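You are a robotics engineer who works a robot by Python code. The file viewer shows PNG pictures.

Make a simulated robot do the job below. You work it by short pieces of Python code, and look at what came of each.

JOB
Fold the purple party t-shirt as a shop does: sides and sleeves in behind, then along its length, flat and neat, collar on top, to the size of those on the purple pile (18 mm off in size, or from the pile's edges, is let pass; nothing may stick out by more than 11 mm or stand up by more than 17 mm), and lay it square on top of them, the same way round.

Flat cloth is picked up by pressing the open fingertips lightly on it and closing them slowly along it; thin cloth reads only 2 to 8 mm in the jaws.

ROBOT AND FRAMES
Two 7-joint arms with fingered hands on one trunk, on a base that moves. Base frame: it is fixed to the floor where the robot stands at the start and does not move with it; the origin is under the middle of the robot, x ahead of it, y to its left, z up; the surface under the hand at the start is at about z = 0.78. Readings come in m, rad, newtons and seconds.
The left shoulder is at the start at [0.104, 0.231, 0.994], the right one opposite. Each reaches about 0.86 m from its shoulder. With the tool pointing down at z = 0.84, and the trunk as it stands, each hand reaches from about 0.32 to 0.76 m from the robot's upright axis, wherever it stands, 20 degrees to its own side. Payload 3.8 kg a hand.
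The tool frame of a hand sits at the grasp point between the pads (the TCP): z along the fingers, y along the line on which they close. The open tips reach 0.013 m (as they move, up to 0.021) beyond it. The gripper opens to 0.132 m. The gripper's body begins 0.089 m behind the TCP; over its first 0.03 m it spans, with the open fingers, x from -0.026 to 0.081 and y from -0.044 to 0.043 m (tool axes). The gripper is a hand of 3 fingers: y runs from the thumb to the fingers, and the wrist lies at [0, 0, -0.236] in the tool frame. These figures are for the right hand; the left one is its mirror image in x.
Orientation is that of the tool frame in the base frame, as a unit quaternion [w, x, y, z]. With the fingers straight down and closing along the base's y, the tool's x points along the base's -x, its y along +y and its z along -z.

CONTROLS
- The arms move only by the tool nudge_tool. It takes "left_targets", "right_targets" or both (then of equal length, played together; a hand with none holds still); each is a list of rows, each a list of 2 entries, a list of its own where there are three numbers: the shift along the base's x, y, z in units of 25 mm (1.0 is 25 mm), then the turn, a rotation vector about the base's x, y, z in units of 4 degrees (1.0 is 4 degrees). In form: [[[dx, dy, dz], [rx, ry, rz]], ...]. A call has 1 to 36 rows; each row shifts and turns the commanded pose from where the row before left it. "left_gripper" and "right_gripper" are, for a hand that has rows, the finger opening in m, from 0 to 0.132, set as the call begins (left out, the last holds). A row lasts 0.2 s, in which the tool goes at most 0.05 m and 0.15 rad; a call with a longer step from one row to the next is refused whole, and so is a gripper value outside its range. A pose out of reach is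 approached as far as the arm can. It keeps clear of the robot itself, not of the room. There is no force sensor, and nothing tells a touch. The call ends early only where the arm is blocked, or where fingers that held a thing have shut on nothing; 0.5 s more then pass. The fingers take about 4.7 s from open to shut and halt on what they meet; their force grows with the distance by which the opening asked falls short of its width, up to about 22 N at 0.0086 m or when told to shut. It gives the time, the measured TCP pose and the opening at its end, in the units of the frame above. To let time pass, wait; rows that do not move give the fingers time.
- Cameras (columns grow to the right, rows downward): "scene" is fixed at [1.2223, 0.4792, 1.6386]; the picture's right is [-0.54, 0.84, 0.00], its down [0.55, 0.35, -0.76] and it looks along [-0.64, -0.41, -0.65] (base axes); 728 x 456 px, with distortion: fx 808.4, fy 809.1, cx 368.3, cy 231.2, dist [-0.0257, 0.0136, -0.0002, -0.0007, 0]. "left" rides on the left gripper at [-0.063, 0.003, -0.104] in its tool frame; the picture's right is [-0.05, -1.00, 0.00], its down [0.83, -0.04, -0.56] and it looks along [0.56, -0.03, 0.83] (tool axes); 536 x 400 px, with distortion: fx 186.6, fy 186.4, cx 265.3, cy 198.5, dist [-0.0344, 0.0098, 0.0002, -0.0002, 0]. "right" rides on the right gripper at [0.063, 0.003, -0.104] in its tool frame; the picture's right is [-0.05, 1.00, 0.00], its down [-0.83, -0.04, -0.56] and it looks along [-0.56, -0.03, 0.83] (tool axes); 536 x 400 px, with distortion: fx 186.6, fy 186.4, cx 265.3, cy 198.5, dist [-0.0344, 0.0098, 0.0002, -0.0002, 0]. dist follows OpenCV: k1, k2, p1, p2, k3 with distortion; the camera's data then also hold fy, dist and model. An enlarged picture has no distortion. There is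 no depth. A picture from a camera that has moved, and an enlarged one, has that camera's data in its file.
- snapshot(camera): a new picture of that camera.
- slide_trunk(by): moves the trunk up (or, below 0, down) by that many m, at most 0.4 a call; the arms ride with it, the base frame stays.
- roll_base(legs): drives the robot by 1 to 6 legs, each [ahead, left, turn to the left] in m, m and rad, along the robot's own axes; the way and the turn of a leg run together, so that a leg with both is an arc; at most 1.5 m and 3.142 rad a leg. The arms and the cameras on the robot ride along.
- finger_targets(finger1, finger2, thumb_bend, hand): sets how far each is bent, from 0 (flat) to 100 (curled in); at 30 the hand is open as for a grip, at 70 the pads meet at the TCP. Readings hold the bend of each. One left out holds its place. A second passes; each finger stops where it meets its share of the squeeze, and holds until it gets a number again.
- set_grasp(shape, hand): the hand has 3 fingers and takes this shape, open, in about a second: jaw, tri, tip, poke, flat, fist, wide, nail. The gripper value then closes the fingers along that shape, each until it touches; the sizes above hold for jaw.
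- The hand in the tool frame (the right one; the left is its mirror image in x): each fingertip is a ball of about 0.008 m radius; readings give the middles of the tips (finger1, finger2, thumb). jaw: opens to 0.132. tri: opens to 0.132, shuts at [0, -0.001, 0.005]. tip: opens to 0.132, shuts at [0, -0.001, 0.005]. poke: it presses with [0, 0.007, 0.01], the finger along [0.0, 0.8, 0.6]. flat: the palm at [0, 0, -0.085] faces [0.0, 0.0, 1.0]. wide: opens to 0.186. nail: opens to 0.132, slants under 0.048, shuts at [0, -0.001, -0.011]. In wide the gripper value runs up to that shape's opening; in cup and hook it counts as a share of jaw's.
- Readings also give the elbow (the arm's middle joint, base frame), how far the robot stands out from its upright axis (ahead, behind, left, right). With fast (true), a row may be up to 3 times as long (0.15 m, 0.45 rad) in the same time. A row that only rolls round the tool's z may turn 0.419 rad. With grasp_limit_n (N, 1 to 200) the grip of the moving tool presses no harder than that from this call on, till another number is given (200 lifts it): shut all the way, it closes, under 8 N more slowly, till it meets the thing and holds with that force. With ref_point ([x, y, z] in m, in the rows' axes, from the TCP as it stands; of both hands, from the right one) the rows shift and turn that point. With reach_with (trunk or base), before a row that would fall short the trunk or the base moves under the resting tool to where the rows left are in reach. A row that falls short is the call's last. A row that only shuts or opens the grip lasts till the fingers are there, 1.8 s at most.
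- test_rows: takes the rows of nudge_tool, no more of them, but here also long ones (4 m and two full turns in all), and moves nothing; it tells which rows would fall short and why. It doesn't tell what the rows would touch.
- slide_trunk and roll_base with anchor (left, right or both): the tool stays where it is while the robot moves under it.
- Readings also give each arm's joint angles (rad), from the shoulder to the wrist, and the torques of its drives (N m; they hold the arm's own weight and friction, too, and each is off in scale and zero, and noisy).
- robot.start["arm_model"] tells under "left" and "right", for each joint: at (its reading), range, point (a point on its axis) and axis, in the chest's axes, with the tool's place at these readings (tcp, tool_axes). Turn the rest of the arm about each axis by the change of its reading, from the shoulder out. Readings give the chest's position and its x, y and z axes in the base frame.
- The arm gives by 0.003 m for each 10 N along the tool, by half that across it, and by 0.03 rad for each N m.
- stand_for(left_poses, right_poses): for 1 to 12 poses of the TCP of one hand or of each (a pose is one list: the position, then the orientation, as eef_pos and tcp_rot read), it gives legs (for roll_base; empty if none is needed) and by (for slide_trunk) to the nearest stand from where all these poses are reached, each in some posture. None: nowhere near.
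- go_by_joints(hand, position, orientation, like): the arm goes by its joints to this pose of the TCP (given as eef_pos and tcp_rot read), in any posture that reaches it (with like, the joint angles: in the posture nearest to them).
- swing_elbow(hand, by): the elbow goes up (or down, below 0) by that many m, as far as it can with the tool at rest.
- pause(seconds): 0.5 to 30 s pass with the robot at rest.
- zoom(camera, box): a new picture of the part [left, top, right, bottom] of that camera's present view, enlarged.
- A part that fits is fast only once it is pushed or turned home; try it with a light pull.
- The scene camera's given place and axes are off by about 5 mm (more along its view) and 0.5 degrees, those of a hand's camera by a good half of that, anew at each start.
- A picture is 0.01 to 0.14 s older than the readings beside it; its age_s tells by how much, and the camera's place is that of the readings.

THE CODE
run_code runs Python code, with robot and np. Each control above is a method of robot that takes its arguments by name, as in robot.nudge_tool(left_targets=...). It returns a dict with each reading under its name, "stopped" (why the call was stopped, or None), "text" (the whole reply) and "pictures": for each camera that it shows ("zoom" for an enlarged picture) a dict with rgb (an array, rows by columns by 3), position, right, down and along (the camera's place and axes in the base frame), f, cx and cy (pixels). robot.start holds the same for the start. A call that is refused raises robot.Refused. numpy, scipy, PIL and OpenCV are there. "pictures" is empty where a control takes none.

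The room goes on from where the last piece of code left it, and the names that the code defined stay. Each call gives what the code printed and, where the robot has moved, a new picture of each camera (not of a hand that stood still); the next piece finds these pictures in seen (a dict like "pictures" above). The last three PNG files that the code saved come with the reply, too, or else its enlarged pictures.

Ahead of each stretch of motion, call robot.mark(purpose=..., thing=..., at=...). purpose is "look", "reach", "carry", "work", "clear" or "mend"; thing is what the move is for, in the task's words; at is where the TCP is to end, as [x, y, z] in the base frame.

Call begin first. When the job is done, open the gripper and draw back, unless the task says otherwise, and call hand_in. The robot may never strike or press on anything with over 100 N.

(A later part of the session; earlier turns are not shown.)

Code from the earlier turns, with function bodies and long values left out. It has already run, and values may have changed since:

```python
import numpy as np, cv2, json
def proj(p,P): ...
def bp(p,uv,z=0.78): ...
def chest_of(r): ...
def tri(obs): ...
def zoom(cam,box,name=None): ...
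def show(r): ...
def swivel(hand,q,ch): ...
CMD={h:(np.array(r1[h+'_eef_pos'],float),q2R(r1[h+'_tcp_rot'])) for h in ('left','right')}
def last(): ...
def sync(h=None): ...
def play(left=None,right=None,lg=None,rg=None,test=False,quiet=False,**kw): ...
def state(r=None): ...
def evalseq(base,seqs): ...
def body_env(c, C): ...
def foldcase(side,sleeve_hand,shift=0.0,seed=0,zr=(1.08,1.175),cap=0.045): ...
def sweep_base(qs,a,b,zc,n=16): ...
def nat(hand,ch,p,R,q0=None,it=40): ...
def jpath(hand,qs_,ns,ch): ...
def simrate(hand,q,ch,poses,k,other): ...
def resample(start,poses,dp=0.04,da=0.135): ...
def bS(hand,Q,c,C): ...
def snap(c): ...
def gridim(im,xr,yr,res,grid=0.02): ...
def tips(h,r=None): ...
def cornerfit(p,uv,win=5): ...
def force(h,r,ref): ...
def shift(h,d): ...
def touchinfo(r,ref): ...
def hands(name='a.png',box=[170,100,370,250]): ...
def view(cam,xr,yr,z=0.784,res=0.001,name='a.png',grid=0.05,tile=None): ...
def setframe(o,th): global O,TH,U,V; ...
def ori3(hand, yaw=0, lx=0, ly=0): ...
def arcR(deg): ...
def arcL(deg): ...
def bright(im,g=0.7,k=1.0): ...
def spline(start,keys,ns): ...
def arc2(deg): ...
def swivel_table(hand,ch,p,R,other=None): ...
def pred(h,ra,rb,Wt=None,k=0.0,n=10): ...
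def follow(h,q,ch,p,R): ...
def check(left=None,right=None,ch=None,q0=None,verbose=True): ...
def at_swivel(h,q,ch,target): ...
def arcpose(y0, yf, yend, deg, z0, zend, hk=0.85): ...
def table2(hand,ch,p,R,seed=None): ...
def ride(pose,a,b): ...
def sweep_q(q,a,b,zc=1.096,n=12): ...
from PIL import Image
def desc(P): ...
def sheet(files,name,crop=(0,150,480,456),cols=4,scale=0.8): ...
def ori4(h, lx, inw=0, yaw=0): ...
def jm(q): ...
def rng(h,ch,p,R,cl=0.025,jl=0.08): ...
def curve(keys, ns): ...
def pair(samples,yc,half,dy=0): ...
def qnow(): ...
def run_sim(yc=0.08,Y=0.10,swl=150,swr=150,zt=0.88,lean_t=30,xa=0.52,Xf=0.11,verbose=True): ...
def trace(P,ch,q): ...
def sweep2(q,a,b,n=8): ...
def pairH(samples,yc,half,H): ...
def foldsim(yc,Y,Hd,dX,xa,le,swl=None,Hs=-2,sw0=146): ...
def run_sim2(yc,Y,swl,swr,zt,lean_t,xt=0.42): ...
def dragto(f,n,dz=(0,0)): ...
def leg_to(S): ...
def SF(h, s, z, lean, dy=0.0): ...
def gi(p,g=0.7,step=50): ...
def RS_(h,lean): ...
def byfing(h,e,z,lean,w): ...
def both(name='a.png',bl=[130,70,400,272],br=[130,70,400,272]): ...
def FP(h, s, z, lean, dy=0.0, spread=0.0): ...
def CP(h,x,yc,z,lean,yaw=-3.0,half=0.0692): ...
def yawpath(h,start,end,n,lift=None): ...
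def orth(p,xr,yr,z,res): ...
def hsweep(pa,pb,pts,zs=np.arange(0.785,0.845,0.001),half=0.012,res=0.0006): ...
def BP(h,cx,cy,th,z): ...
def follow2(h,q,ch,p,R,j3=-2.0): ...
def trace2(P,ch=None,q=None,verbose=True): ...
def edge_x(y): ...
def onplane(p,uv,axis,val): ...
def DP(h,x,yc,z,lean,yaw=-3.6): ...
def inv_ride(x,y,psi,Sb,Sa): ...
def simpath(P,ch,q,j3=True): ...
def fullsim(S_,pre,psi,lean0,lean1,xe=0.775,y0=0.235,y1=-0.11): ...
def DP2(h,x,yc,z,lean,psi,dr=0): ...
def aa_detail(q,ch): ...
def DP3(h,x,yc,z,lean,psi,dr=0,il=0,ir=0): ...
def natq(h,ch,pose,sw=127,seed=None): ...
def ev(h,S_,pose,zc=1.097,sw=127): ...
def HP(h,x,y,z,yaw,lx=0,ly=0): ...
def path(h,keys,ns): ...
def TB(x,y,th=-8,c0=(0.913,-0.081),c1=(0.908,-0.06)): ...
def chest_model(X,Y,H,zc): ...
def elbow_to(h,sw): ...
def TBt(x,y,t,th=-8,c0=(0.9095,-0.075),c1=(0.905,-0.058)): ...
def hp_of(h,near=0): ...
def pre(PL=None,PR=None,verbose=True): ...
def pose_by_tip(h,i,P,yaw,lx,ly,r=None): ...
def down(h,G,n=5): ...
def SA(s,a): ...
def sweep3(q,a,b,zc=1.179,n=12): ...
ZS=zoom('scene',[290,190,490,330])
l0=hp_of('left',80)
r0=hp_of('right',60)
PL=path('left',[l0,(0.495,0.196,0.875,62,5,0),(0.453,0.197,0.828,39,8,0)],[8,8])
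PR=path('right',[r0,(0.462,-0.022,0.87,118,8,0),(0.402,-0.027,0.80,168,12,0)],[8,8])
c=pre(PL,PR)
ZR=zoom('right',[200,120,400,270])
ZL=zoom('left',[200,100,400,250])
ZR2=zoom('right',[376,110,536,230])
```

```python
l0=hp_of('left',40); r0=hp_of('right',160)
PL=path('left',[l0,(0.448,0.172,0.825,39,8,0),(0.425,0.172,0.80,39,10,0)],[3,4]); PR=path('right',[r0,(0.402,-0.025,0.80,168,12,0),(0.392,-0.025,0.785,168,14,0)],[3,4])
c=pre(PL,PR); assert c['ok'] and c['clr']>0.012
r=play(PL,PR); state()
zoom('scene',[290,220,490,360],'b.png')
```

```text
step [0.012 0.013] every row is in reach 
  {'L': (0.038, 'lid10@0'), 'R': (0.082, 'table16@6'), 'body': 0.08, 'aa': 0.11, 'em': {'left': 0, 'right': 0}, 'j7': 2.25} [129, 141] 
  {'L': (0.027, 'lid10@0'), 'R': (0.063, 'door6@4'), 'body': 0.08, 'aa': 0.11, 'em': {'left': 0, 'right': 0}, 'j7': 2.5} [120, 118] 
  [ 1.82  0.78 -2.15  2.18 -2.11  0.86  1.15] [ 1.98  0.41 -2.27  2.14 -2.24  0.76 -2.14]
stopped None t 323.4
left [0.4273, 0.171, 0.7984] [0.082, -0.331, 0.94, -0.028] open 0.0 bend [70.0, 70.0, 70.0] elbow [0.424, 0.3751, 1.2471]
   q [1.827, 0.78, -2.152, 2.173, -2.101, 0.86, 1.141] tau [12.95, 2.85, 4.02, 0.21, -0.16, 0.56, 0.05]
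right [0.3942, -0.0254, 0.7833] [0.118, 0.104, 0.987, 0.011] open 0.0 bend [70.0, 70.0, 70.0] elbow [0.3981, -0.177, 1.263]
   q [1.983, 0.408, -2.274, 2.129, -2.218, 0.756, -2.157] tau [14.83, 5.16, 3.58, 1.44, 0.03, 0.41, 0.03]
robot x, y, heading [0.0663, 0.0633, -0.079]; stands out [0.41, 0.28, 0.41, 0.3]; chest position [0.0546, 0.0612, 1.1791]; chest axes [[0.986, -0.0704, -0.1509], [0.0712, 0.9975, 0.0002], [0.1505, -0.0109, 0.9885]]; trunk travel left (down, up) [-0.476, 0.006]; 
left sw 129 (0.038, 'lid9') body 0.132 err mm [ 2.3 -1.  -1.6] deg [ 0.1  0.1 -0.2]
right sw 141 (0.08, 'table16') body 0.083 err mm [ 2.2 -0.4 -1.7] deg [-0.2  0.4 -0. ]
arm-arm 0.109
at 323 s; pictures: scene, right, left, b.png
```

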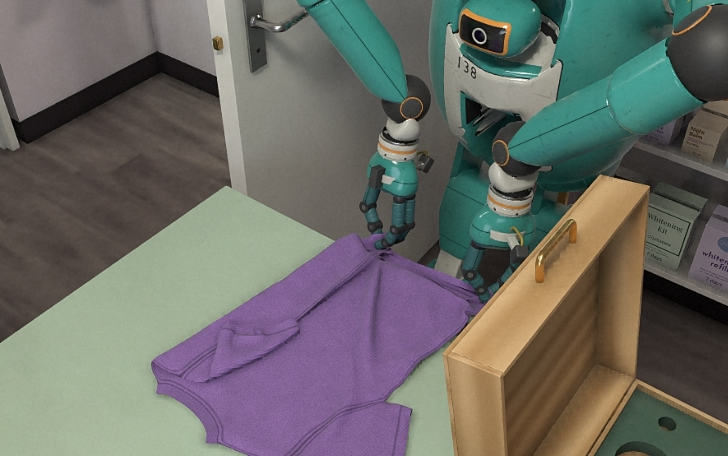

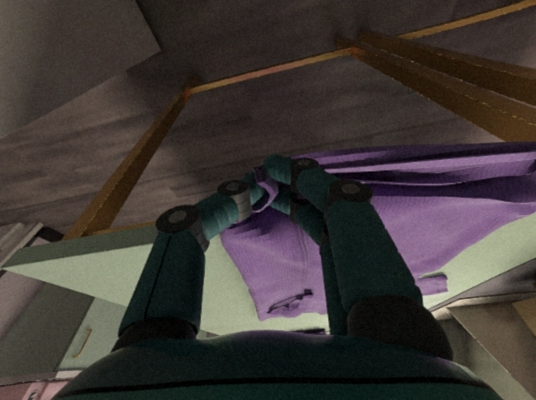

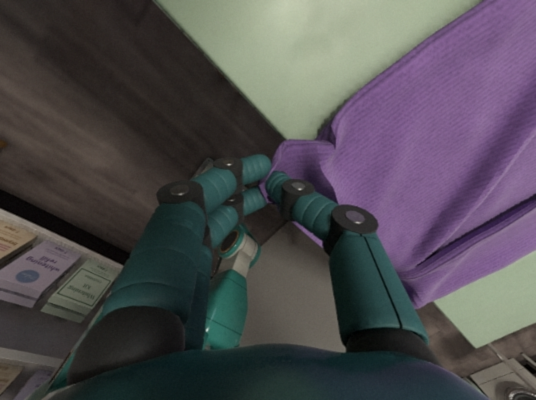

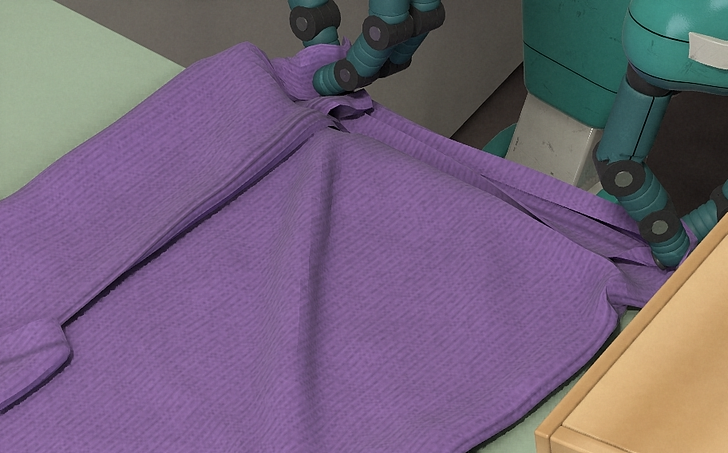

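```python
l0=hp_of('left',40); r0=hp_of('right',160)
PL=path('left',[l0,(0.424,0.172,0.801,39,10,0),(0.422,0.168,0.83,36,8,0),(0.45,0.155,0.875,25,4,0)],[4,4,5]); PR=path('right',[r0,(0.391,-0.025,0.786,168,14,0),(0.39,-0.025,0.825,160,12,0),(0.43,-0.025,0.875,135,8,0)],[4,4,5])
c=pre(PL,PR); assert c['ok'] and c['clr']>0.012
r=play(PL,PR,lg=0.06,rg=0.06); state()
zoom('scene',[290,220,490,360],'b.png')
```

```text
step [0.016 0.113] every row is in reach 
  {'L': (0.04, 'lid9@0'), 'R': (0.083, 'table16@0'), 'body': 0.078, 'aa': 0.083, 'em': {'left': 0, 'right': 0}, 'j7': 2.17} [132, 140] 
  {'L': (0.031, 'lid9@0'), 'R': (0.03, 'door6@12'), 'body': 0.078, 'aa': 0.083, 'em': {'left': 0, 'right': 0}, 'j7': 2.42} [121, 115] 
  [ 2.04  0.83 -2.12  2.1  -1.58  0.81  0.51] [ 2.16  0.6  -2.18  2.09 -1.63  0.7  -2.17]
stopped None t 328.4
left [0.4524, 0.154, 0.8741] [0.034, -0.218, 0.975, -0.006] open 0.0601 bend [52.0, 52.0, 52.0] elbow [0.4071, 0.3729, 1.3101]
   q [2.026, 0.833, -2.105, 2.091, -1.581, 0.831, 0.506] tau [13.49, 2.36, 4.51, -1.28, -0.18, 0.06, 0.12]
right [0.4325, -0.0258, 0.8733] [0.062, 0.381, 0.922, 0.024] open 0.0596 bend [52.0, 52.0, 52.0] elbow [0.3722, -0.2171, 1.335]
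   q [2.157, 0.6, -2.178, 2.072, -1.607, 0.696, -2.201] tau [14.77, 4.14, 4.23, -0.62, -0.13, 0.03, 0.01]
robot x, y, heading [0.0663, 0.0633, -0.079]; stands out [0.45, 0.28, 0.41, 0.33]; chest position [0.0547, 0.0614, 1.179]; chest axes [[0.986, -0.0704, -0.1512], [0.0712, 0.9975, -0.0001], [0.1508, -0.0107, 0.9885]]; trunk travel left (down, up) [-0.476, 0.006]; 
left sw 131 (0.076, 'lid11') body 0.17 err mm [ 2.4 -1.  -0.9] deg [0.2 0.  0.2]
right sw 140 (0.096, 'door6') body 0.134 err mm [ 2.5 -0.8 -1.7] deg [-0.2  0.4  0.1]
arm-arm 0.082
at 328 s; pictures: scene, right, left, b.png
```

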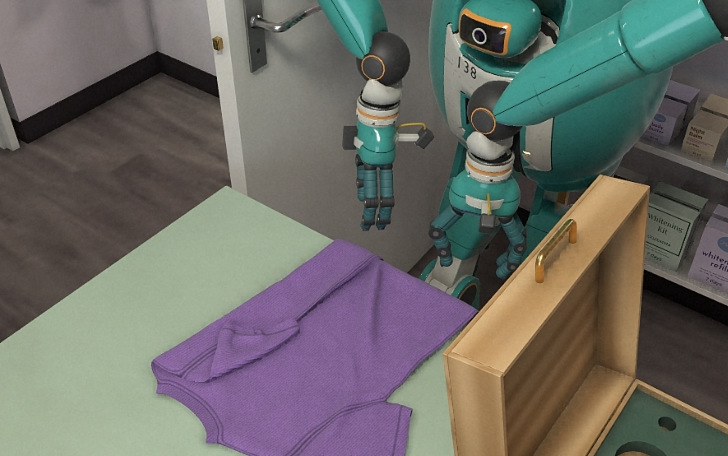

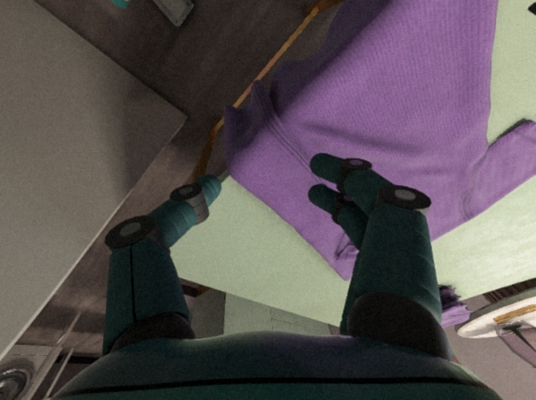

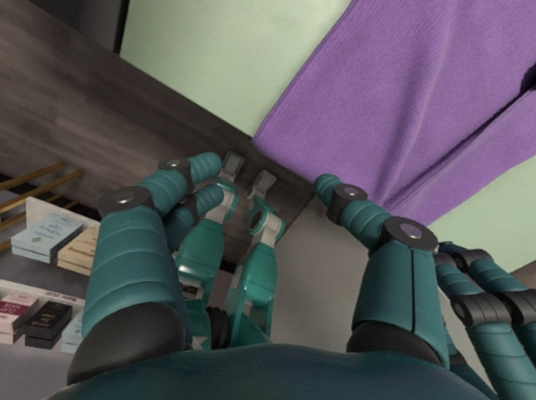

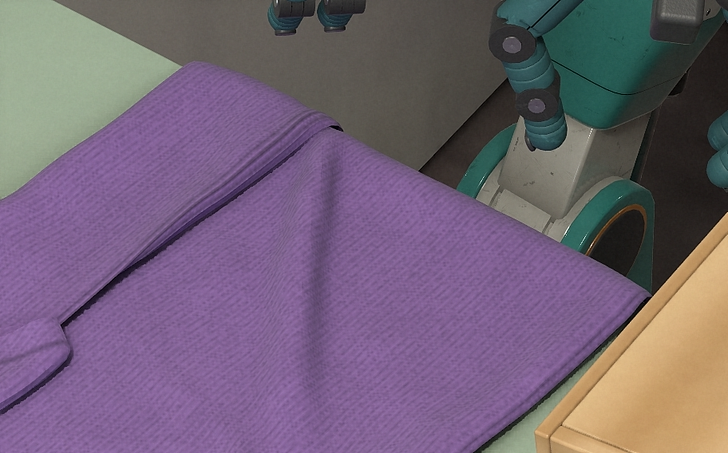

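```python
_=view('scene',(0.40,0.90),(-0.2,0.3),z=0.785,res=0.0005,name='a.png')
ZR=zoom('right',[200,0,440,180]); Image.fromarray(cv2.resize(gi(ZR,0.6),(1072,800))).save('b.png')
```

```text
at 328 s; pictures: a.png, b.png
```

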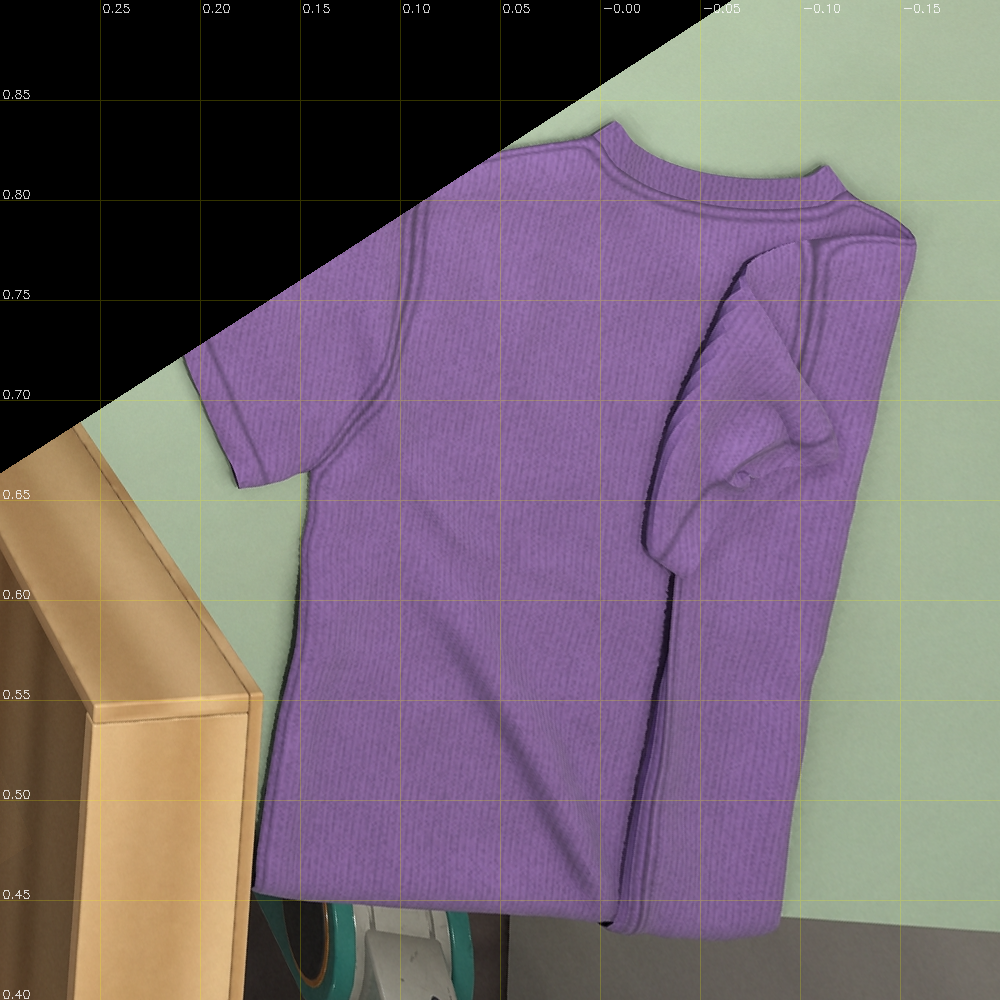

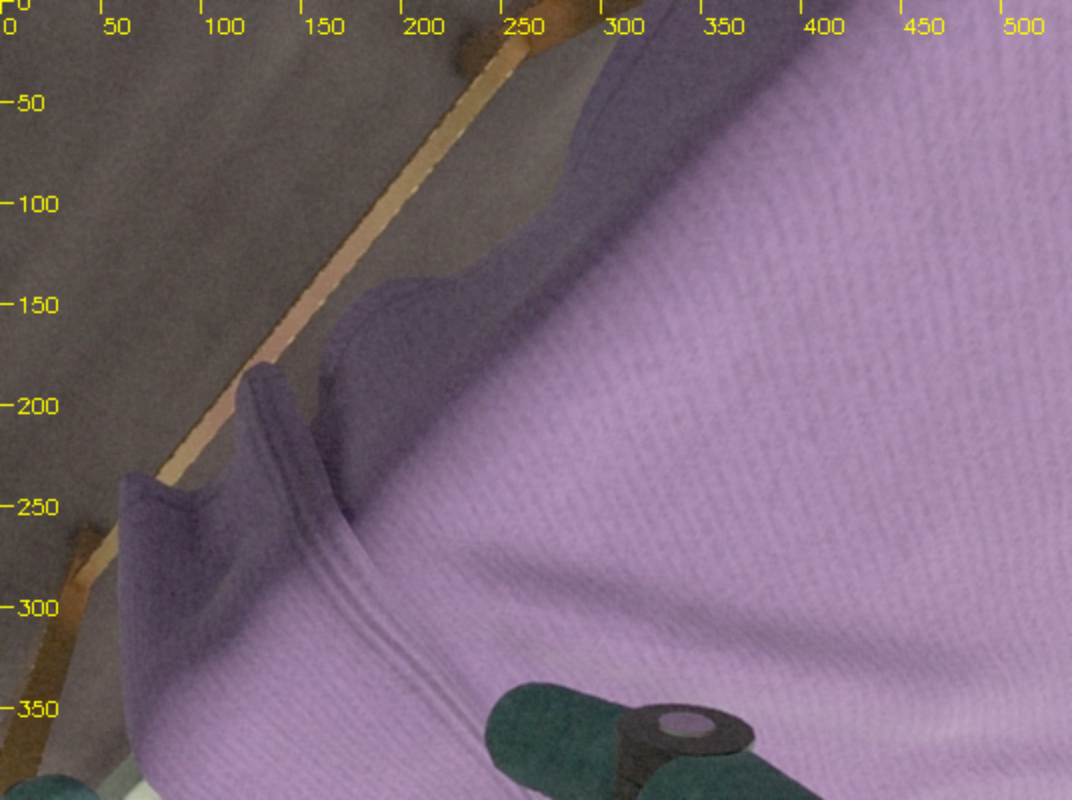

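```python
poses={'pressL0':('left',HP('left',0.775,0.095,0.8,8)),'pressL1':('left',HP('left',0.838,0.10,0.8,12)),'pressR0':('right',HP('right',0.762,-0.082,0.8,-12)),'pressR1':('right',HP('right',0.835,-0.078,0.8,-8)),
 'tipR':('right',HP('right',0.81,0.232,0.795,-15,15,0)),'tipR0':('right',HP('right',0.81,0.232,0.795,-15,0,0)),'tipTop':('right',HP('right',0.79,0.05,0.96,-10,10,25)),'tipEnd':('right',HP('right',0.765,-0.105,0.81,-8,10,55)),'tipEnd70':('right',HP('right',0.765,-0.105,0.81,-8,10,68)),
 'lsl_L0':('left',HP('left',0.75,-0.09,0.80,0,0,0)),'lsl_L1':('left',HP('left',0.78,0.09,0.80,0,0,-25)),'lsl_R1':('right',HP('right',0.78,0.09,0.80,0,0,-20))}
for S_ in [(0.30,0.0,0),(0.30,0.0,10),(0.30,0.0,20),(0.30,-0.02,15)]:
    print(S_, sweep3(qnow(),tuple(last()['robot x, y, heading']),(S_[0],S_[1],np.radians(S_[2]))))
    for k,(h,p_) in poses.items(): print('    %-9s'%k,' | '.join(ev(h,S_,p_,1.179,sw) for sw in (130,142)))
```

```text
(0.3, 0.0, 0) {'left': (0.058, 'lidhandle9'), 'right': (0.058, 'door0')}
    pressL0   0.027lidhandle7 b0.14 j4 1.48 sw130 | 0.056lidhandle7 b0.14 j4 1.48 sw140
    pressL1   0.020lidhandle6 b0.13 j4 1.14 sw129 | 0.050lidhandle5 b0.12 j4 1.14 sw141
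    pressR0   0.057door0 b0.14 j4 1.52 sw130 | 0.057door0 b0.13 j4 1.52 sw141
    pressR1   0.056door0 b0.12 j4 1.12 sw129 | 0.057door0 b0.12 j4 1.12 sw141
    tipR      X | X
    tipR0     X | X
    tipTop    0.058door0 b0.15 j4 1.64 sw129 | 0.059door0 b0.14 j4 1.64 sw141
    tipEnd    0.039door2 b0.19 j4 1.58 sw130 | 0.043table16 b0.18 j4 1.57 sw142
    tipEnd70  0.022table16 b0.18 j4 1.42 sw129 | 0.022table16 b0.18 j4 1.41 sw142
    lsl_L0    0.079table16 b0.07 j4 1.10 sw129 | 0.079table16 b0.06 j4 1.10 sw141
    lsl_L1    -0.032lidhandle8 b0.17 j4 1.51 sw129 | -0.010lidhandle9 b0.16 j4 1.51 sw140
    lsl_R1    X | X
(0.3, 0.0, 10) {'left': (0.028, 'lidhandle10'), 'right': (0.068, 'door0')}
    pressL0   0.026lidhandle6 b0.11 j4 1.26 sw129 | 0.056lidhandle7 b0.10 j4 1.26 sw141
    pressL1   0.027lidhandle6 b0.09 j4 0.82 sw129 | 0.045lidhandle6 b0.08 j4 0.81 sw140
    pressR0   0.067door0 b0.17 j4 1.71 sw129 | 0.068door0 b0.16 j4 1.71 sw141
    pressR1   0.067door0 b0.16 j4 1.37 sw131 | 0.067door0 b0.15 j4 1.37 sw141
    tipR      0.026lid13 b-0.01 j4 0.24 sw129 | 0.026lid13 b-0.01 j4 0.23 sw141
    tipR0     X | X
    tipTop    0.068door0 b0.17 j4 1.83 sw129 | 0.068door0 b0.16 j4 1.82 sw141
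    tipEnd    0.043table16 b0.21 j4 1.74 sw128 | 0.043table16 b0.20 j4 1.74 sw142
    tipEnd70  0.022table16 b0.20 j4 1.58 sw130 | 0.022table16 b0.20 j4 1.58 sw142
    lsl_L0    0.079table16 b0.02 j4 0.83 sw129 | 0.079table16 b0.02 j4 0.83 sw141
    lsl_L1    -0.032lidhandle8 b0.14 j4 1.30 sw129 | -0.008lidhandle8 b0.13 j4 1.29 sw141
    lsl_R1    0.067door0 b0.05 j4 0.73 sw129 | 0.067door0 b0.04 j4 0.73 sw141
(0.3, 0.0, 20) {'left': (-0.001, 'lidhandle11'), 'right': (0.085, 'door0')}
    pressL0   0.026lidhandle6 b0.07 j4 1.01 sw128 | 0.054lidhandle6 b0.06 j4 1.00 sw141
    pressL1   X | X
    pressR0   0.079table16 b0.19 j4 1.88 sw130 | 0.079table16 b0.18 j4 1.88 sw142
    pressR1   0.079table16 b0.19 j4 1.58 sw130 | 0.079table16 b0.18 j4 1.58 sw141
    tipR      0.026lid13 b0.07 j4 0.86 sw131 | 0.026lid13 b0.06 j4 0.85 sw141
    tipR0     X | X
    tipTop    0.092door0 b0.19 j4 2.00 sw130 | 0.092door0 b0.18 j4 1.99 sw141
    tipEnd    0.043table16 b0.22 j4 1.88 sw130 | 0.043table16 b0.22 j4 1.87 sw141
    tipEnd70  0.022table16 b0.21 j4 1.72 sw128 | 0.022table16 b0.21 j4 1.71 sw142
    lsl_L0    X | X
    lsl_L1    -0.024lidhandle7 b0.10 j4 1.03 sw129 | -0.001lidhandle7 b0.09 j4 1.03 sw141
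    lsl_R1    0.073table16 b0.10 j4 1.06 sw129 | 0.073table16 b0.09 j4 1.06 sw140
(0.3, -0.02, 15) {'left': (0.026, 'lidhandle10'), 'right': (0.059, 'door0')}
    pressL0   0.030lidhandle6 b0.10 j4 1.17 sw129 | 0.061lidhandle6 b0.09 j4 1.17 sw141
    pressL1   0.051lid6 b0.07 j4 0.64 sw129 | 0.064lidhandle6 b0.06 j4 0.64 sw141
    pressR0   0.059door0 b0.17 j4 1.77 sw130 | 0.059door0 b0.17 j4 1.76 sw140
    pressR1   0.058door0 b0.17 j4 1.45 sw129 | 0.059door0 b0.16 j4 1.44 sw141
    tipR      0.026lid13 b0.01 j4 0.35 sw129 | 0.026lid13 b0.01 j4 0.34 sw141
    tipR0     X | X
    tipTop    0.059door0 b0.18 j4 1.88 sw129 | 0.059door0 b0.17 j4 1.87 sw141
    tipEnd    0.043table16 b0.21 j4 1.83 sw129 | 0.043table16 b0.21 j4 1.82 sw142
    tipEnd70  0.022table16 b0.21 j4 1.67 sw129 | 0.022table16 b0.20 j4 1.67 sw142
    lsl_L0    0.079table16 b0.01 j4 0.78 sw129 | 0.079table16 b0.01 j4 0.78 sw141
    lsl_L1    -0.022lidhandle7 b0.13 j4 1.18 sw129 | -0.000lidhandle8 b0.12 j4 1.18 sw141
    lsl_R1    0.058door0 b0.06 j4 0.78 sw129 | 0.059door0 b0.06 j4 0.77 sw141
at 328 s; pictures: none, as the robot has not moved
```

```python
poses={'tipR15':('right',HP('right',0.757,0.215,0.795,-20,15,0)),'tipR25':('right',HP('right',0.757,0.215,0.795,-20,25,0)),'tipR5':('right',HP('right',0.757,0.215,0.795,-20,5,0)),'tipEnd':('right',HP('right',0.695,-0.12,0.81,-12,5,60)),
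 'lsl_R0':('right',HP('right',0.685,-0.105,0.80,-15,0,0)),'lsl_R1':('right',HP('right',0.725,0.04,0.805,-15,0,-35)),
 'parkL':('left',HP('left',0.56,0.215,0.875,25,0,0)),'pressL0':('left',HP('left',0.775,0.0,0.8,0)),'pressL1':('left',HP('left',0.84,0.04,0.8,8)),'pressL1b':('left',HP('left',0.84,0.04,0.8,8,10,0))}
for S_ in [(0.30,0.0,8),(0.30,0.0,12),(0.31,-0.01,15)]:
    print(S_)
    for k,(h,p_) in poses.items(): print('    %-9s'%k,' | '.join(ev(h,S_,p_,1.179,sw) for sw in (130,142)))
    ch=chest_model(S_[0],S_[1],np.radians(S_[2]),1.179)
    q={'left':natq('left',ch,poses['parkL'][1],130),'right':natq('right',ch,poses['tipR15'][1],138)}
    if q['right'] is not None and q['left'] is not None: print('    aa',aa_detail(q,ch))
```

```text
(0.3, 0.0, 8)
    tipR15    0.046lid13 b0.03 j4 0.89 sw130 | 0.046lid13 b0.02 j4 0.89 sw141
    tipR25    0.050lid13 b0.03 j4 1.04 sw129 | 0.050lid13 b0.02 j4 1.03 sw141
    tipR5     0.042lid13 b0.02 j4 0.64 sw129 | 0.042lid13 b0.01 j4 0.64 sw141
    tipEnd    0.036table16 b0.21 j4 1.84 sw128 | 0.036table16 b0.21 j4 1.83 sw142
    lsl_R0    0.064door0 b0.17 j4 2.00 sw130 | 0.065door0 b0.16 j4 1.99 sw142
    lsl_R1    0.064door0 b0.04 j4 0.92 sw129 | 0.064door0 b0.04 j4 0.92 sw141
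    parkL     0.012lidhandle11 b0.13 j4 2.39 sw130 | 0.026lidhandle11 b0.13 j4 2.38 sw142
    pressL0   0.069lidhandle5 b0.08 j4 1.09 sw129 | 0.079table16 b0.07 j4 1.08 sw140
    pressL1   0.066lid3 b0.07 j4 0.69 sw129 | 0.075lid3 b0.06 j4 0.69 sw141
    pressL1b  0.050lidhandle6 b0.09 j4 1.04 sw129 | 0.073lidhandle5 b0.08 j4 1.03 sw141
    aa (0.03, 17, 13)
(0.3, 0.0, 12)
    tipR15    0.046lid13 b0.05 j4 1.00 sw129 | 0.046lid13 b0.04 j4 1.00 sw141
    tipR25    0.050lid13 b0.04 j4 1.12 sw130 | 0.050lid13 b0.03 j4 1.12 sw141
    tipR5     0.042lid13 b0.04 j4 0.80 sw129 | 0.042lid13 b0.04 j4 0.80 sw141
    tipEnd    0.036table16 b0.21 j4 1.89 sw130 | 0.036table16 b0.21 j4 1.88 sw142
    lsl_R0    0.071door0 b0.18 j4 2.06 sw130 | 0.071door0 b0.17 j4 2.05 sw142
    lsl_R1    0.065table16 b0.06 j4 1.03 sw129 | 0.065table16 b0.05 j4 1.03 sw141
    parkL     0.015lidhandle11 b0.13 j4 2.33 sw130 | 0.028lidhandle11 b0.13 j4 2.32 sw142
    pressL0   0.076lidhandle5 b0.06 j4 0.98 sw129 | 0.079table16 b0.05 j4 0.98 sw141
    pressL1   0.074lid3 b0.04 j4 0.43 sw129 | 0.078lid3 b0.04 j4 0.43 sw141
    pressL1b  0.056lidhandle6 b0.07 j4 0.92 sw129 | 0.077lidhandle5 b0.06 j4 0.91 sw141
    aa (0.03, 17, 13)
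(0.31, -0.01, 15)
    tipR15    0.046lid13 b0.05 j4 1.06 sw129 | 0.046lid13 b0.04 j4 1.05 sw141
    tipR25    0.050lid13 b0.05 j4 1.17 sw131 | 0.050lid13 b0.04 j4 1.16 sw141
    tipR5     0.042lid13 b0.05 j4 0.89 sw129 | 0.042lid13 b0.04 j4 0.88 sw141
    tipEnd    0.036table16 b0.22 j4 1.97 sw128 | 0.036table16 b0.21 j4 1.96 sw142
    lsl_R0    0.072door0 b0.18 j4 2.12 sw130 | 0.072door0 b0.17 j4 2.12 sw142
    lsl_R1    0.065table16 b0.07 j4 1.10 sw129 | 0.065table16 b0.06 j4 1.10 sw141
    parkL     0.017lidhandle11 b0.13 j4 2.33 sw130 | 0.029lidhandle11 b0.13 j4 2.32 sw142
    pressL0   0.079table16 b0.06 j4 1.00 sw129 | 0.079table16 b0.05 j4 1.00 sw141
    pressL1   0.079lid4 b0.03 j4 0.47 sw129 | 0.079table16 b0.03 j4 0.47 sw141
    pressL1b  0.059lidhandle6 b0.07 j4 0.93 sw129 | 0.077table16 b0.06 j4 0.93 sw141
    aa (0.03, 17, 13)
at 328 s; pictures: none, as the robot has not moved
```

```python
Sa=tuple(last()['robot x, y, heading']); Sb=(0.295,-0.005,np.radians(10)); sw=sweep3(qnow(),Sa,Sb,n=20); print(sw)
assert min(sw['left'][0],sw['right'][0])>0.02
robot.mark(purpose='mend',thing='left sleeve of the purple party t-shirt',at=[0.685,-0.105,0.80])
r=robot.roll_base(legs=[leg_to(Sb)]); show(r); sync(); state()
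```

```text
{'left': (0.031, 'lidhandle10'), 'right': (0.063, 'door0')}
stopped None t 330.7
left [0.6409, 0.1782, 0.8743] [0.036, -0.339, 0.94, -0.001] open 0.0601 bend [52.0, 52.0, 52.0] elbow [0.5429, 0.379, 1.31]
   q [2.026, 0.833, -2.105, 2.091, -1.585, 0.831, 0.51] tau [12.56, 2.0, 4.34, -1.8, -0.15, -0.06, 0.05]
right [0.6666, -0.0011, 0.8739] [0.06, 0.265, 0.962, 0.034] open 0.0596 bend [52.0, 52.0, 52.0] elbow [0.656, -0.202, 1.3361]
   q [2.159, 0.604, -2.18, 2.077, -1.62, 0.695, -2.183] tau [13.91, 4.66, 4.06, -1.34, -0.08, 0.0, -0.02]
robot x, y, heading [0.2887, -0.0094, 0.184]; stands out [0.45, 0.28, 0.41, 0.33]; chest position [0.2786, -0.0105, 1.1789]; chest axes [[0.9726, 0.1772, -0.1502], [-0.1793, 0.9838, -0.0001], [0.1478, 0.027, 0.9887]]; trunk travel left (down, up) [-0.476, 0.006]; 
left sw 131 (0.031, 'lidhandle10') body 0.17 err mm [0. 0. 0.] deg [0. 0. 0.]
right sw 140 (0.061, 'door0') body 0.134 err mm [0. 0. 0.] deg [0. 0. 0.]
arm-arm 0.083
at 331 s; pictures: scene, right, left
```

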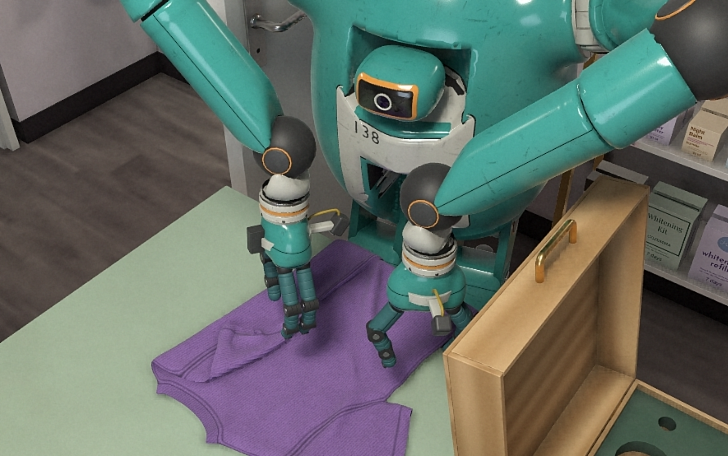

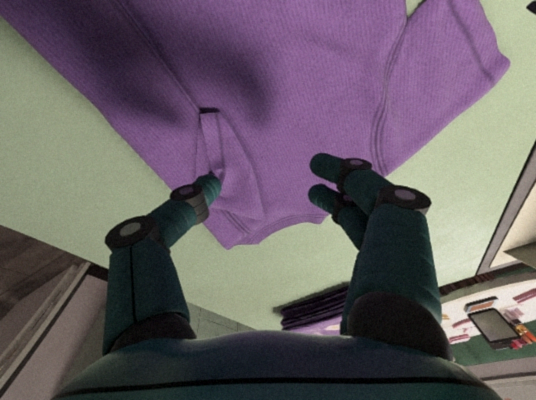

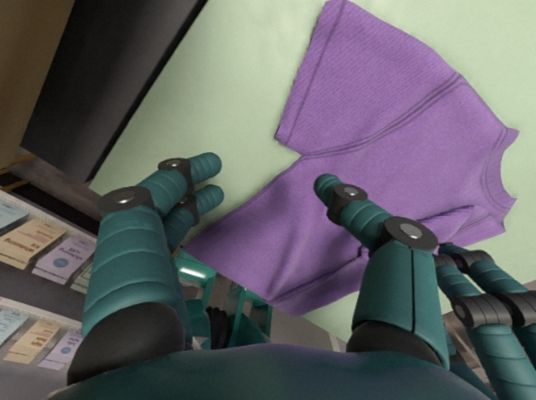

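```python
ZR=zoom('right',[160,95,300,200]); ZS=zoom('scene',[175,305,311,390])
Image.fromarray(cv2.resize(gi(ZR,0.7),(1072,800))).save('a.png'); Image.fromarray(gi(ZS,0.85)).save('b.png')
_=view('right',(0.58,0.88),(-0.18,0.28),z=0.785,res=0.0005,name='c.png',tile=(140,104))
```

```text
at 331 s; pictures: a.png, b.png, c.png
```

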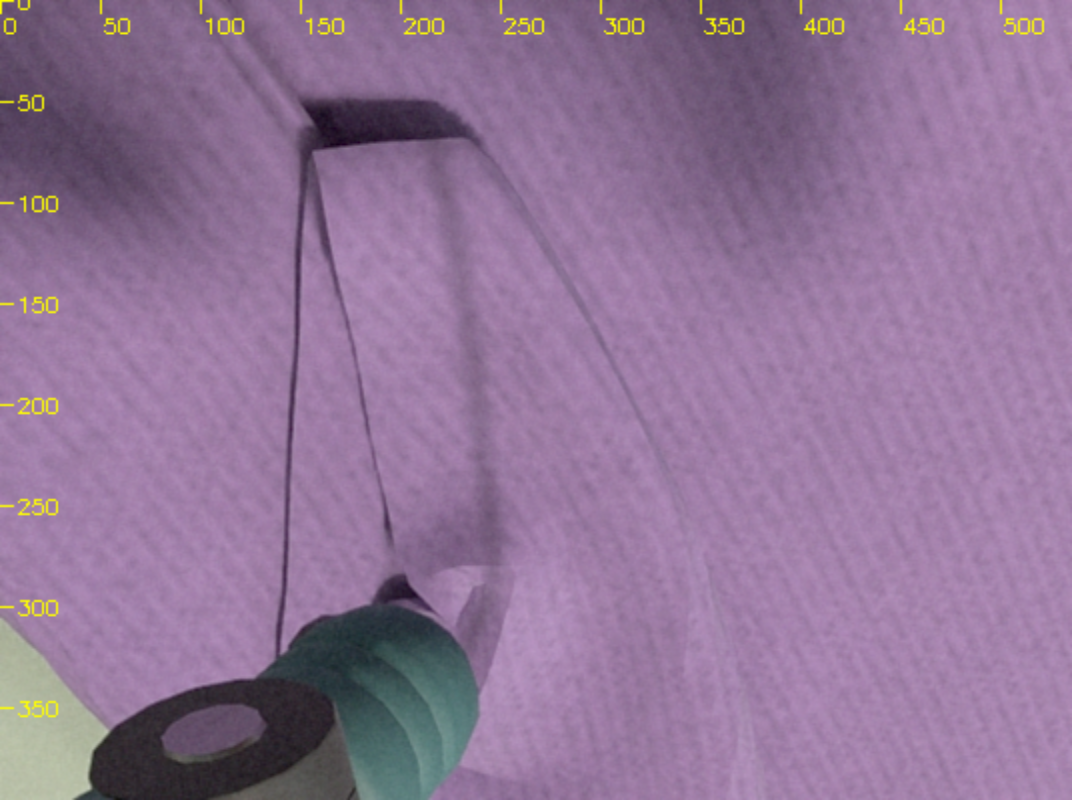

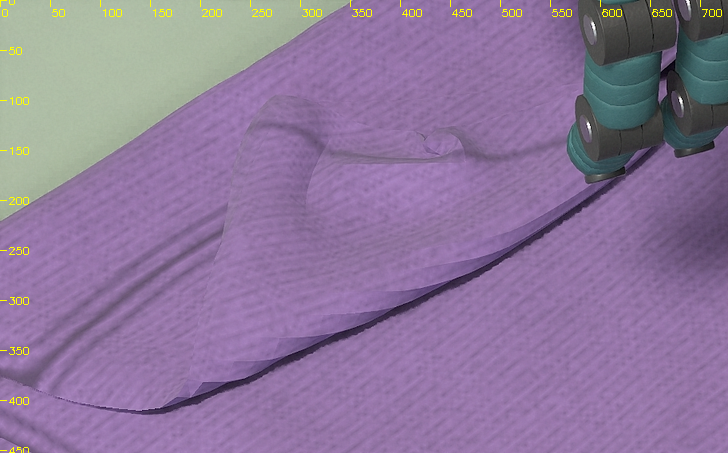

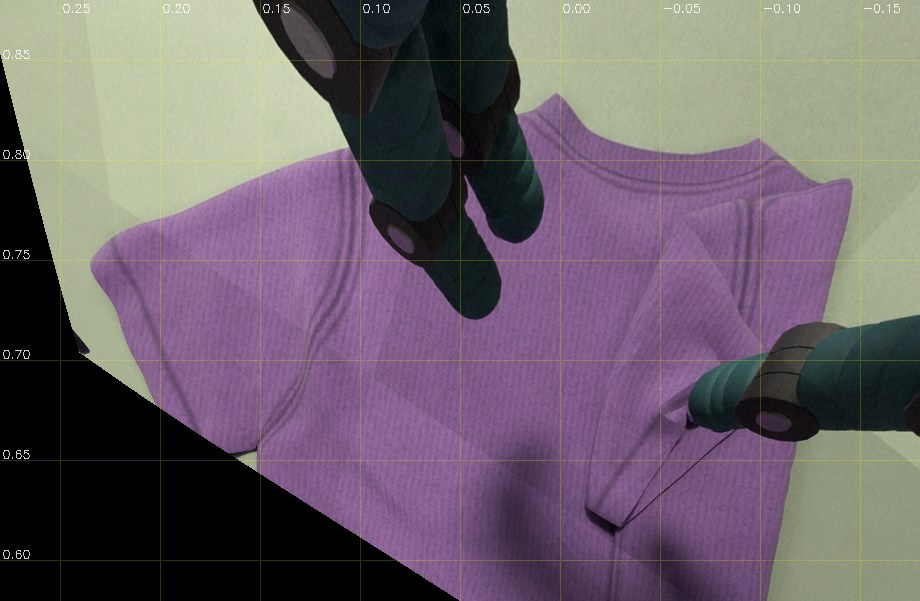

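```python
ch=chest_of(last()); q0=qnow(); l0=hp_of('left',20); r0=hp_of('right',150); print(np.round(l0,3),np.round(r0,3))
PK=(0.545,0.19,0.885,10,0,0)
for ya,yb in [(169,160),(169,-20),(-11,-20)]:
    PL=path('left',[l0,PK],[10]); PR=path('right',[r0,(0.685,-0.095,0.85,ya,0,0)],[10 if ya>0 else 20]); PL=PL+[PL[-1]]*(len(PR)-len(PL))
    q,i=simpath({'left':PL,'right':PR},ch,q0,False); print(ya,yb,'\n hover',i)
    for nm,keys,ns in [('pinch',[(0.685,-0.095,0.85,ya,0,0),(0.685,-0.095,0.80,ya,0,0)],[3]),
        ('unfold',[(0.685,-0.095,0.80,ya,0,0),(0.705,-0.03,0.86,ya,0,-18),(0.725,0.04,0.805,ya,0,-35)],[5,5]),
        ('totip',[(0.725,0.04,0.805,ya,0,-35),(0.73,0.12,0.87,(ya+yb)/2,8,-15),(0.742,0.215,0.795,yb,15,0)],[10,10]),
        ('fold',[(0.742,0.215,0.795,yb,15,0),(0.72,0.05,0.94,yb,10,30),(0.69,-0.115,0.81,yb,5,60)],[10,10])]:
        q,i=simpath({'right':path('right',keys,ns)},ch,q,False); print(' ',nm,i,q['right'].round(2),round(swivel('right',q['right'],ch)))
```

```text
[ 0.641  0.178  0.874 39.662  3.921  1.292] [  0.667  -0.001   0.874 149.198   7.668   1.931]
169 160 
 hover {'L': (0.032, 'lidhandle10@0'), 'R': (0.061, 'door0@0'), 'body': 0.11, 'aa': 0.093, 'em': {'left': 0, 'right': 0}, 'j7': 2.93}
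  pinch {'L': (0.041, 'lidhandle11@0'), 'R': (0.06, 'door0@2'), 'body': 0.11, 'aa': 0.215, 'em': {'left': 0, 'right': 0}, 'j7': 2.9} [ 1.96  0.75 -2.32  1.99 -1.6   0.61 -2.84] 141
  unfold {'L': (0.041, 'lidhandle11@0'), 'R': (0.059, 'door0@7'), 'body': 0.079, 'aa': 0.083, 'em': {'left': 0, 'right': 0.0935}, 'j7': 3.0} [ 1.65  0.18 -1.8   0.98 -1.49  1.7  -3.  ] 114
  totip {'L': (0.041, 'lidhandle11@0'), 'R': (0.047, 'lid13@19'), 'body': 0.045, 'aa': 0.017, 'em': {'left': 0, 'right': 0.0695}, 'j7': 3.0} [ 1.6  -0.01 -1.58  0.97 -1.88  1.23 -2.79] 98
  fold {'L': (0.041, 'lidhandle11@0'), 'R': (0.036, 'table16@19'), 'body': 0.071, 'aa': 0.016, 'em': {'left': 0, 'right': 0}, 'j7': 3.0} [ 1.59  1.15 -2.49  1.87 -2.05 -0.67 -2.84] 154
169 -20 
 hover {'L': (0.032, 'lidhandle10@0'), 'R': (0.061, 'door0@0'), 'body': 0.11, 'aa': 0.093, 'em': {'left': 0, 'right': 0}, 'j7': 2.93}
  pinch {'L': (0.041, 'lidhandle11@0'), 'R': (0.06, 'door0@2'), 'body': 0.11, 'aa': 0.215, 'em': {'left': 0, 'right': 0}, 'j7': 2.9} [ 1.96  0.75 -2.32  1.99 -1.6   0.61 -2.84] 141
  unfold {'L': (0.041, 'lidhandle11@0'), 'R': (0.059, 'door0@7'), 'body': 0.079, 'aa': 0.083, 'em': {'left': 0, 'right': 0.0935}, 'j7': 3.0} [ 1.65  0.18 -1.8   0.98 -1.49  1.7  -3.  ] 114
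  totip {'L': (0.041, 'lidhandle11@0'), 'R': (0.047, 'lid13@19'), 'body': 0.045, 'aa': 0.019, 'em': {'left': 0, 'right': 0}, 'j7': 2.94} [ 1.67 -0.01 -1.69  0.97 -1.76  1.16  0.37] 106
  fold {'L': (0.041, 'lidhandle11@0'), 'R': (0.011, 'door2@19'), 'body': 0.07, 'aa': 0.024, 'em': {'left': 0, 'right': 0}, 'j7': 1.37} [ 0.52  1.28 -0.99  1.88 -0.69  0.47 -1.37] 102
-11 -20 
 hover {'L': (0.032, 'lidhandle10@0'), 'R': (0.061, 'door0@0'), 'body': 0.11, 'aa': 0.077, 'em': {'left': 0, 'right': 0}, 'j7': 2.06}
  pinch {'L': (0.041, 'lidhandle11@0'), 'R': (0.06, 'door0@2'), 'body': 0.11, 'aa': 0.226, 'em': {'left': 0, 'right': 0}, 'j7': 0.3} [ 1.97  0.74 -2.33  1.99 -1.59  0.59  0.3 ] 142
  unfold {'L': (0.041, 'lidhandle11@0'), 'R': (0.06, 'door0@8'), 'body': 0.043, 'aa': 0.057, 'em': {'left': 0, 'right': 0}, 'j7': 0.25} [ 1.84 -0.03 -2.2   0.92 -1.06  1.46 -0.07] 142
  totip {'L': (0.041, 'lidhandle11@0'), 'R': (0.047, 'lid13@19'), 'body': 0.029, 'aa': 0.019, 'em': {'left': 0, 'right': 0}, 'j7': 0.35} [ 1.92 -0.1  -2.13  0.96 -1.23  0.88  0.35] 140
  fold {'L': (0.041, 'lidhandle11@0'), 'R': (0.036, 'table16@19'), 'body': 0.049, 'aa': 0.024, 'em': {'left': 0, 'right': 0}, 'j7': 0.95} [ 1.3   1.31 -2.05  1.88 -2.49 -0.46  0.62] 135
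at 331 s; pictures: none, as the robot has not moved
```

```python
PL=path('left',[l0,PK],[12]); PR=path('right',[r0,(0.683,-0.097,0.845,-11,0,0)],[20]); PL=PL+[PL[-1]]*(len(PR)-len(PL))
c=pre(PL,PR); assert c['ok'] and c['clr']>0.012
r=play(PL,PR,rg=0.03); state()
ZR=zoom('right',[185,85,345,205]); ZS=zoom('scene',[175,290,311,375])
Image.fromarray(cv2.resize(gi(ZR,0.7),(1072,800))).save('a.png'); Image.fromarray(gi(ZS,0.85)).save('b.png')
```

```text
step [0.008 0.14 ] every row is in reach 
  {'L': (0.032, 'lidhandle10@0'), 'R': (0.061, 'door0@0'), 'body': 0.11, 'aa': 0.077, 'em': {'left': 0, 'right': 0}, 'j7': 2.06} [131, 139] 
  {'L': (0.016, 'lidhandle10@3'), 'R': (0.06, 'door0@1'), 'body': 0.11, 'aa': 0.077, 'em': {'left': 0, 'right': 0}, 'j7': 2.08} [122, 122] 
  [ 2.08  0.95 -2.17  2.4  -1.7   0.82  0.18] [ 2.05  0.83 -2.29  2.07 -1.5   0.67  0.23]
stopped None t 335.2
left [0.5456, 0.19, 0.8851] [-0.002, -0.087, 0.996, -0.001] open 0.0601 bend [52.0, 52.0, 52.0] elbow [0.5179, 0.4078, 1.3251]
   q [2.068, 0.956, -2.152, 2.396, -1.696, 0.829, 0.175] tau [11.2, 1.45, 3.77, -0.53, -0.07, -0.03, 0.03]
right [0.6837, -0.0977, 0.8457] [0.001, 0.995, -0.096, 0.001] open 0.0311 bend [61.0, 61.0, 61.0] elbow [0.6641, -0.3009, 1.3]
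   q [1.991, 0.88, -2.204, 2.073, -1.548, 0.75, 0.244] tau [15.04, 3.83, 4.21, 0.24, -0.09, -0.03, -0.06]
robot x, y, heading [0.2889, -0.0094, 0.184]; stands out [0.45, 0.28, 0.45, 0.43]; chest position [0.2797, -0.0103, 1.179]; chest axes [[0.9724, 0.1772, -0.1514], [-0.1793, 0.9838, 0.0], [0.149, 0.0272, 0.9885]]; trunk travel left (down, up) [-0.476, 0.006]; 
left sw 130 (0.039, 'lidhandle11') body 0.111 err mm [0.6 0.  0.1] deg [-0.1  0.2 -0. ]
right sw 134 (0.061, 'door0') body 0.176 err mm [ 0.7 -0.7  0.7] deg [-0.1 -0.1 -0. ]
arm-arm 0.226
at 335 s; pictures: scene, right, left, a.png, b.png
```

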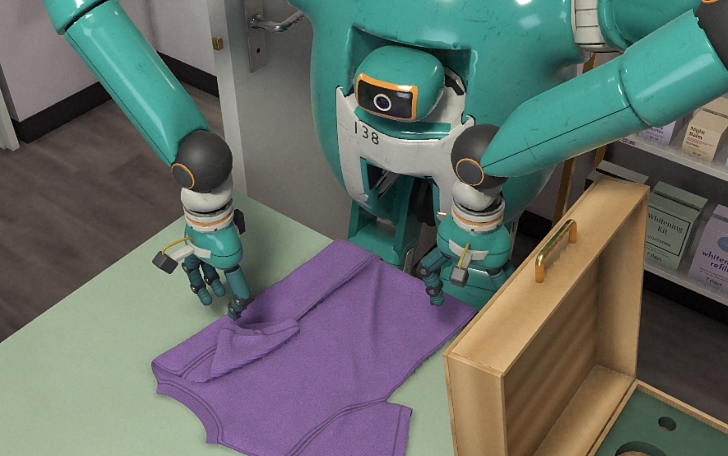

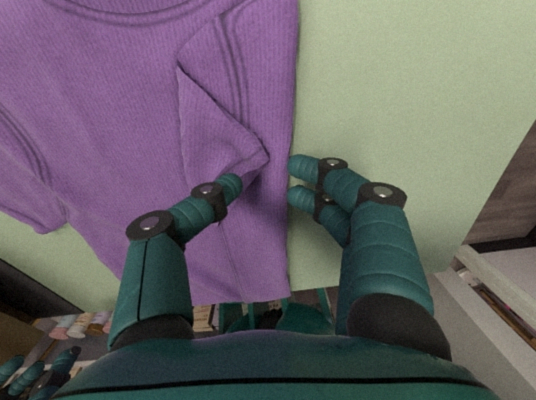

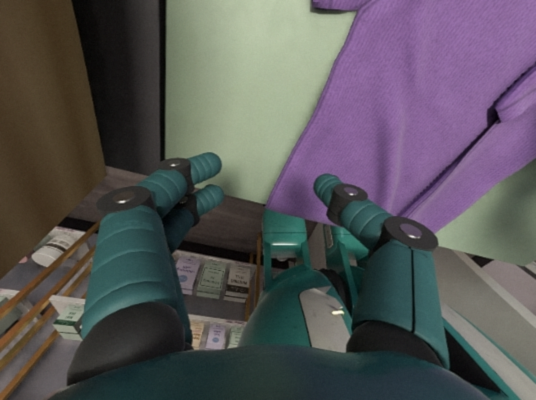

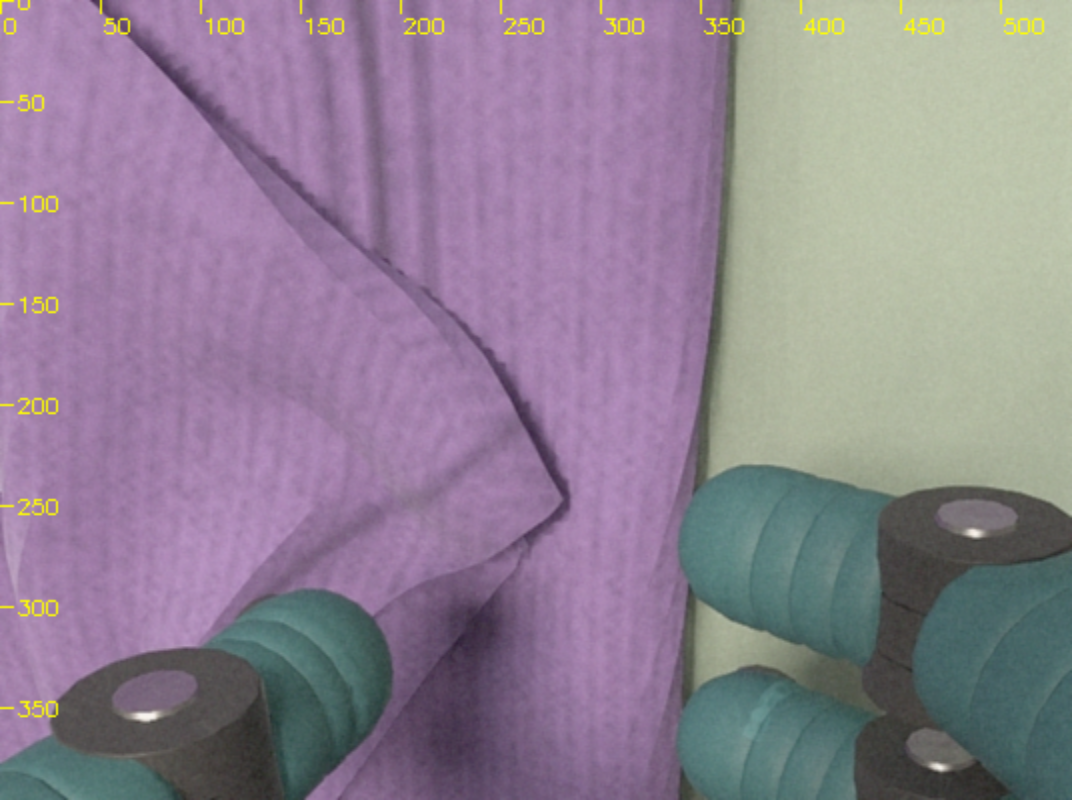

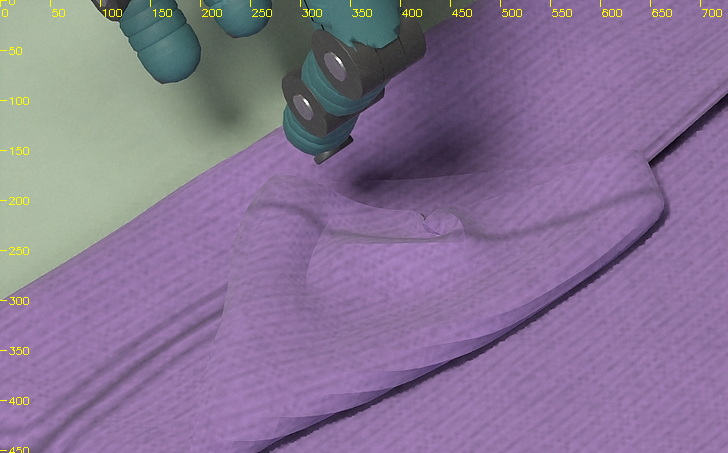

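```python
T=tips('right'); pf=proj(ZS,T); print(pf.round(0),proj(ZR,T).round(0)); off=pf[0]-np.array([168,52])
for nm,a_,b_ in [('finger',(380,270),(168,52)),('tip',(282,248),(275,176)),('stitch top',(259,208),(254,206)),('stitch ridge',(208,243),(325,226)),('armhole x edge',(213,143),(227,286)),('armhole x edge2',(190,128),(222,314))]:
    X,e=tri([(ZR,a_),(ZS,np.array(b_)+off)]); print(nm,X.round(4),e)
print(T.round(4)); print('crease',bp(ZR,[(350,200),(341,330)],0.788).round(4))
```

```text
[[187.  67.]
 [259.  22.]
 [340. 132.]] [[389. 271.]
 [380. 369.]
 [156. 339.]]
finger [ 0.6923 -0.1213  0.8429] [0.0001, 0.0001]
tip [ 0.6832 -0.1005  0.7991] [0.0009, 0.0009]
stitch top [ 0.6954 -0.0973  0.8006] [0.0011, 0.0011]
stitch ridge [ 0.6874 -0.0809  0.795 ] [0.0013, 0.0013]
armhole x edge [ 0.7134 -0.0903  0.7926] [0.0007, 0.0007]
armhole x edge2 [ 0.7189 -0.086   0.7907] [0.0019, 0.0019]
[[ 0.6906 -0.1231  0.8404]
 [ 0.668  -0.1181  0.8404]
 [ 0.6881 -0.074   0.8423]]
crease [[ 0.6887 -0.121   0.788 ]
 [ 0.6494 -0.1115  0.788 ]]
at 335 s; pictures: none, as the robot has not moved
```

```python
G=pose_by_tip('right',0,(0.6935,-0.1125,0.799),-11,0,-2)
print(G[0].round(4),(G[0]+G[1].apply(np.array(last()['right_fingertips']))).round(4).tolist())
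PR=down('right',G); c=pre(None,PR); assert c['ok'] and c['clr']>0.012
ref=last(); r=play(None,PR,quiet=True); print(tips('right').round(4),force('right',r,ref).round(1))
Z1=zoom('right',[195,105,335,210])
pr,Rr=CMD['right']; dr_=-Rr.apply([0,1,0])*0.013
r=play(None,[(pr+dr_*a,Rr) for a in [0.12,0.35,0.58,0.8,0.95,1,1]],rg=0.0,grasp_limit_n=12,quiet=True); print(r['stopped'],r['right_opening'],r['right_bend'])
Z2=zoom('right',[195,105,335,210]); Image.fromarray(np.hstack([gi(Z1,0.65),gi(Z2,0.65)])).save('a.png')
```

```text
[ 0.6866 -0.0869  0.8035] [[0.6935, -0.1125, 0.799], [0.6709, -0.1075, 0.7989], [0.691, -0.0634, 0.7993]]
step [0.012 0.014] every row is in reach 
  {'L': (0.039, 'lidhandle11@0'), 'R': (0.061, 'door0@0'), 'body': 0.111, 'aa': 0.216, 'em': {'left': 0, 'right': 0}, 'j7': 0.29} [130, 135] 
  {'L': (0.039, 'lidhandle11@0'), 'R': (0.06, 'door0@0'), 'body': 0.111, 'aa': 0.216, 'em': {'left': 0, 'right': 0}, 'j7': 0.27} [130, 122] 
  [ 2.07  0.96 -2.15  2.4  -1.7   0.83  0.18] [ 1.91  0.76 -2.21  1.97 -1.6   0.73  0.29]
[[ 0.6939 -0.1128  0.8   ]
 [ 0.6714 -0.1077  0.7998]
 [ 0.6916 -0.0637  0.8001]] [-0.7  0.3 -0.3]
None 0.0 [70.0, 70.0, 70.0]
at 339 s; pictures: scene, right, a.png
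```

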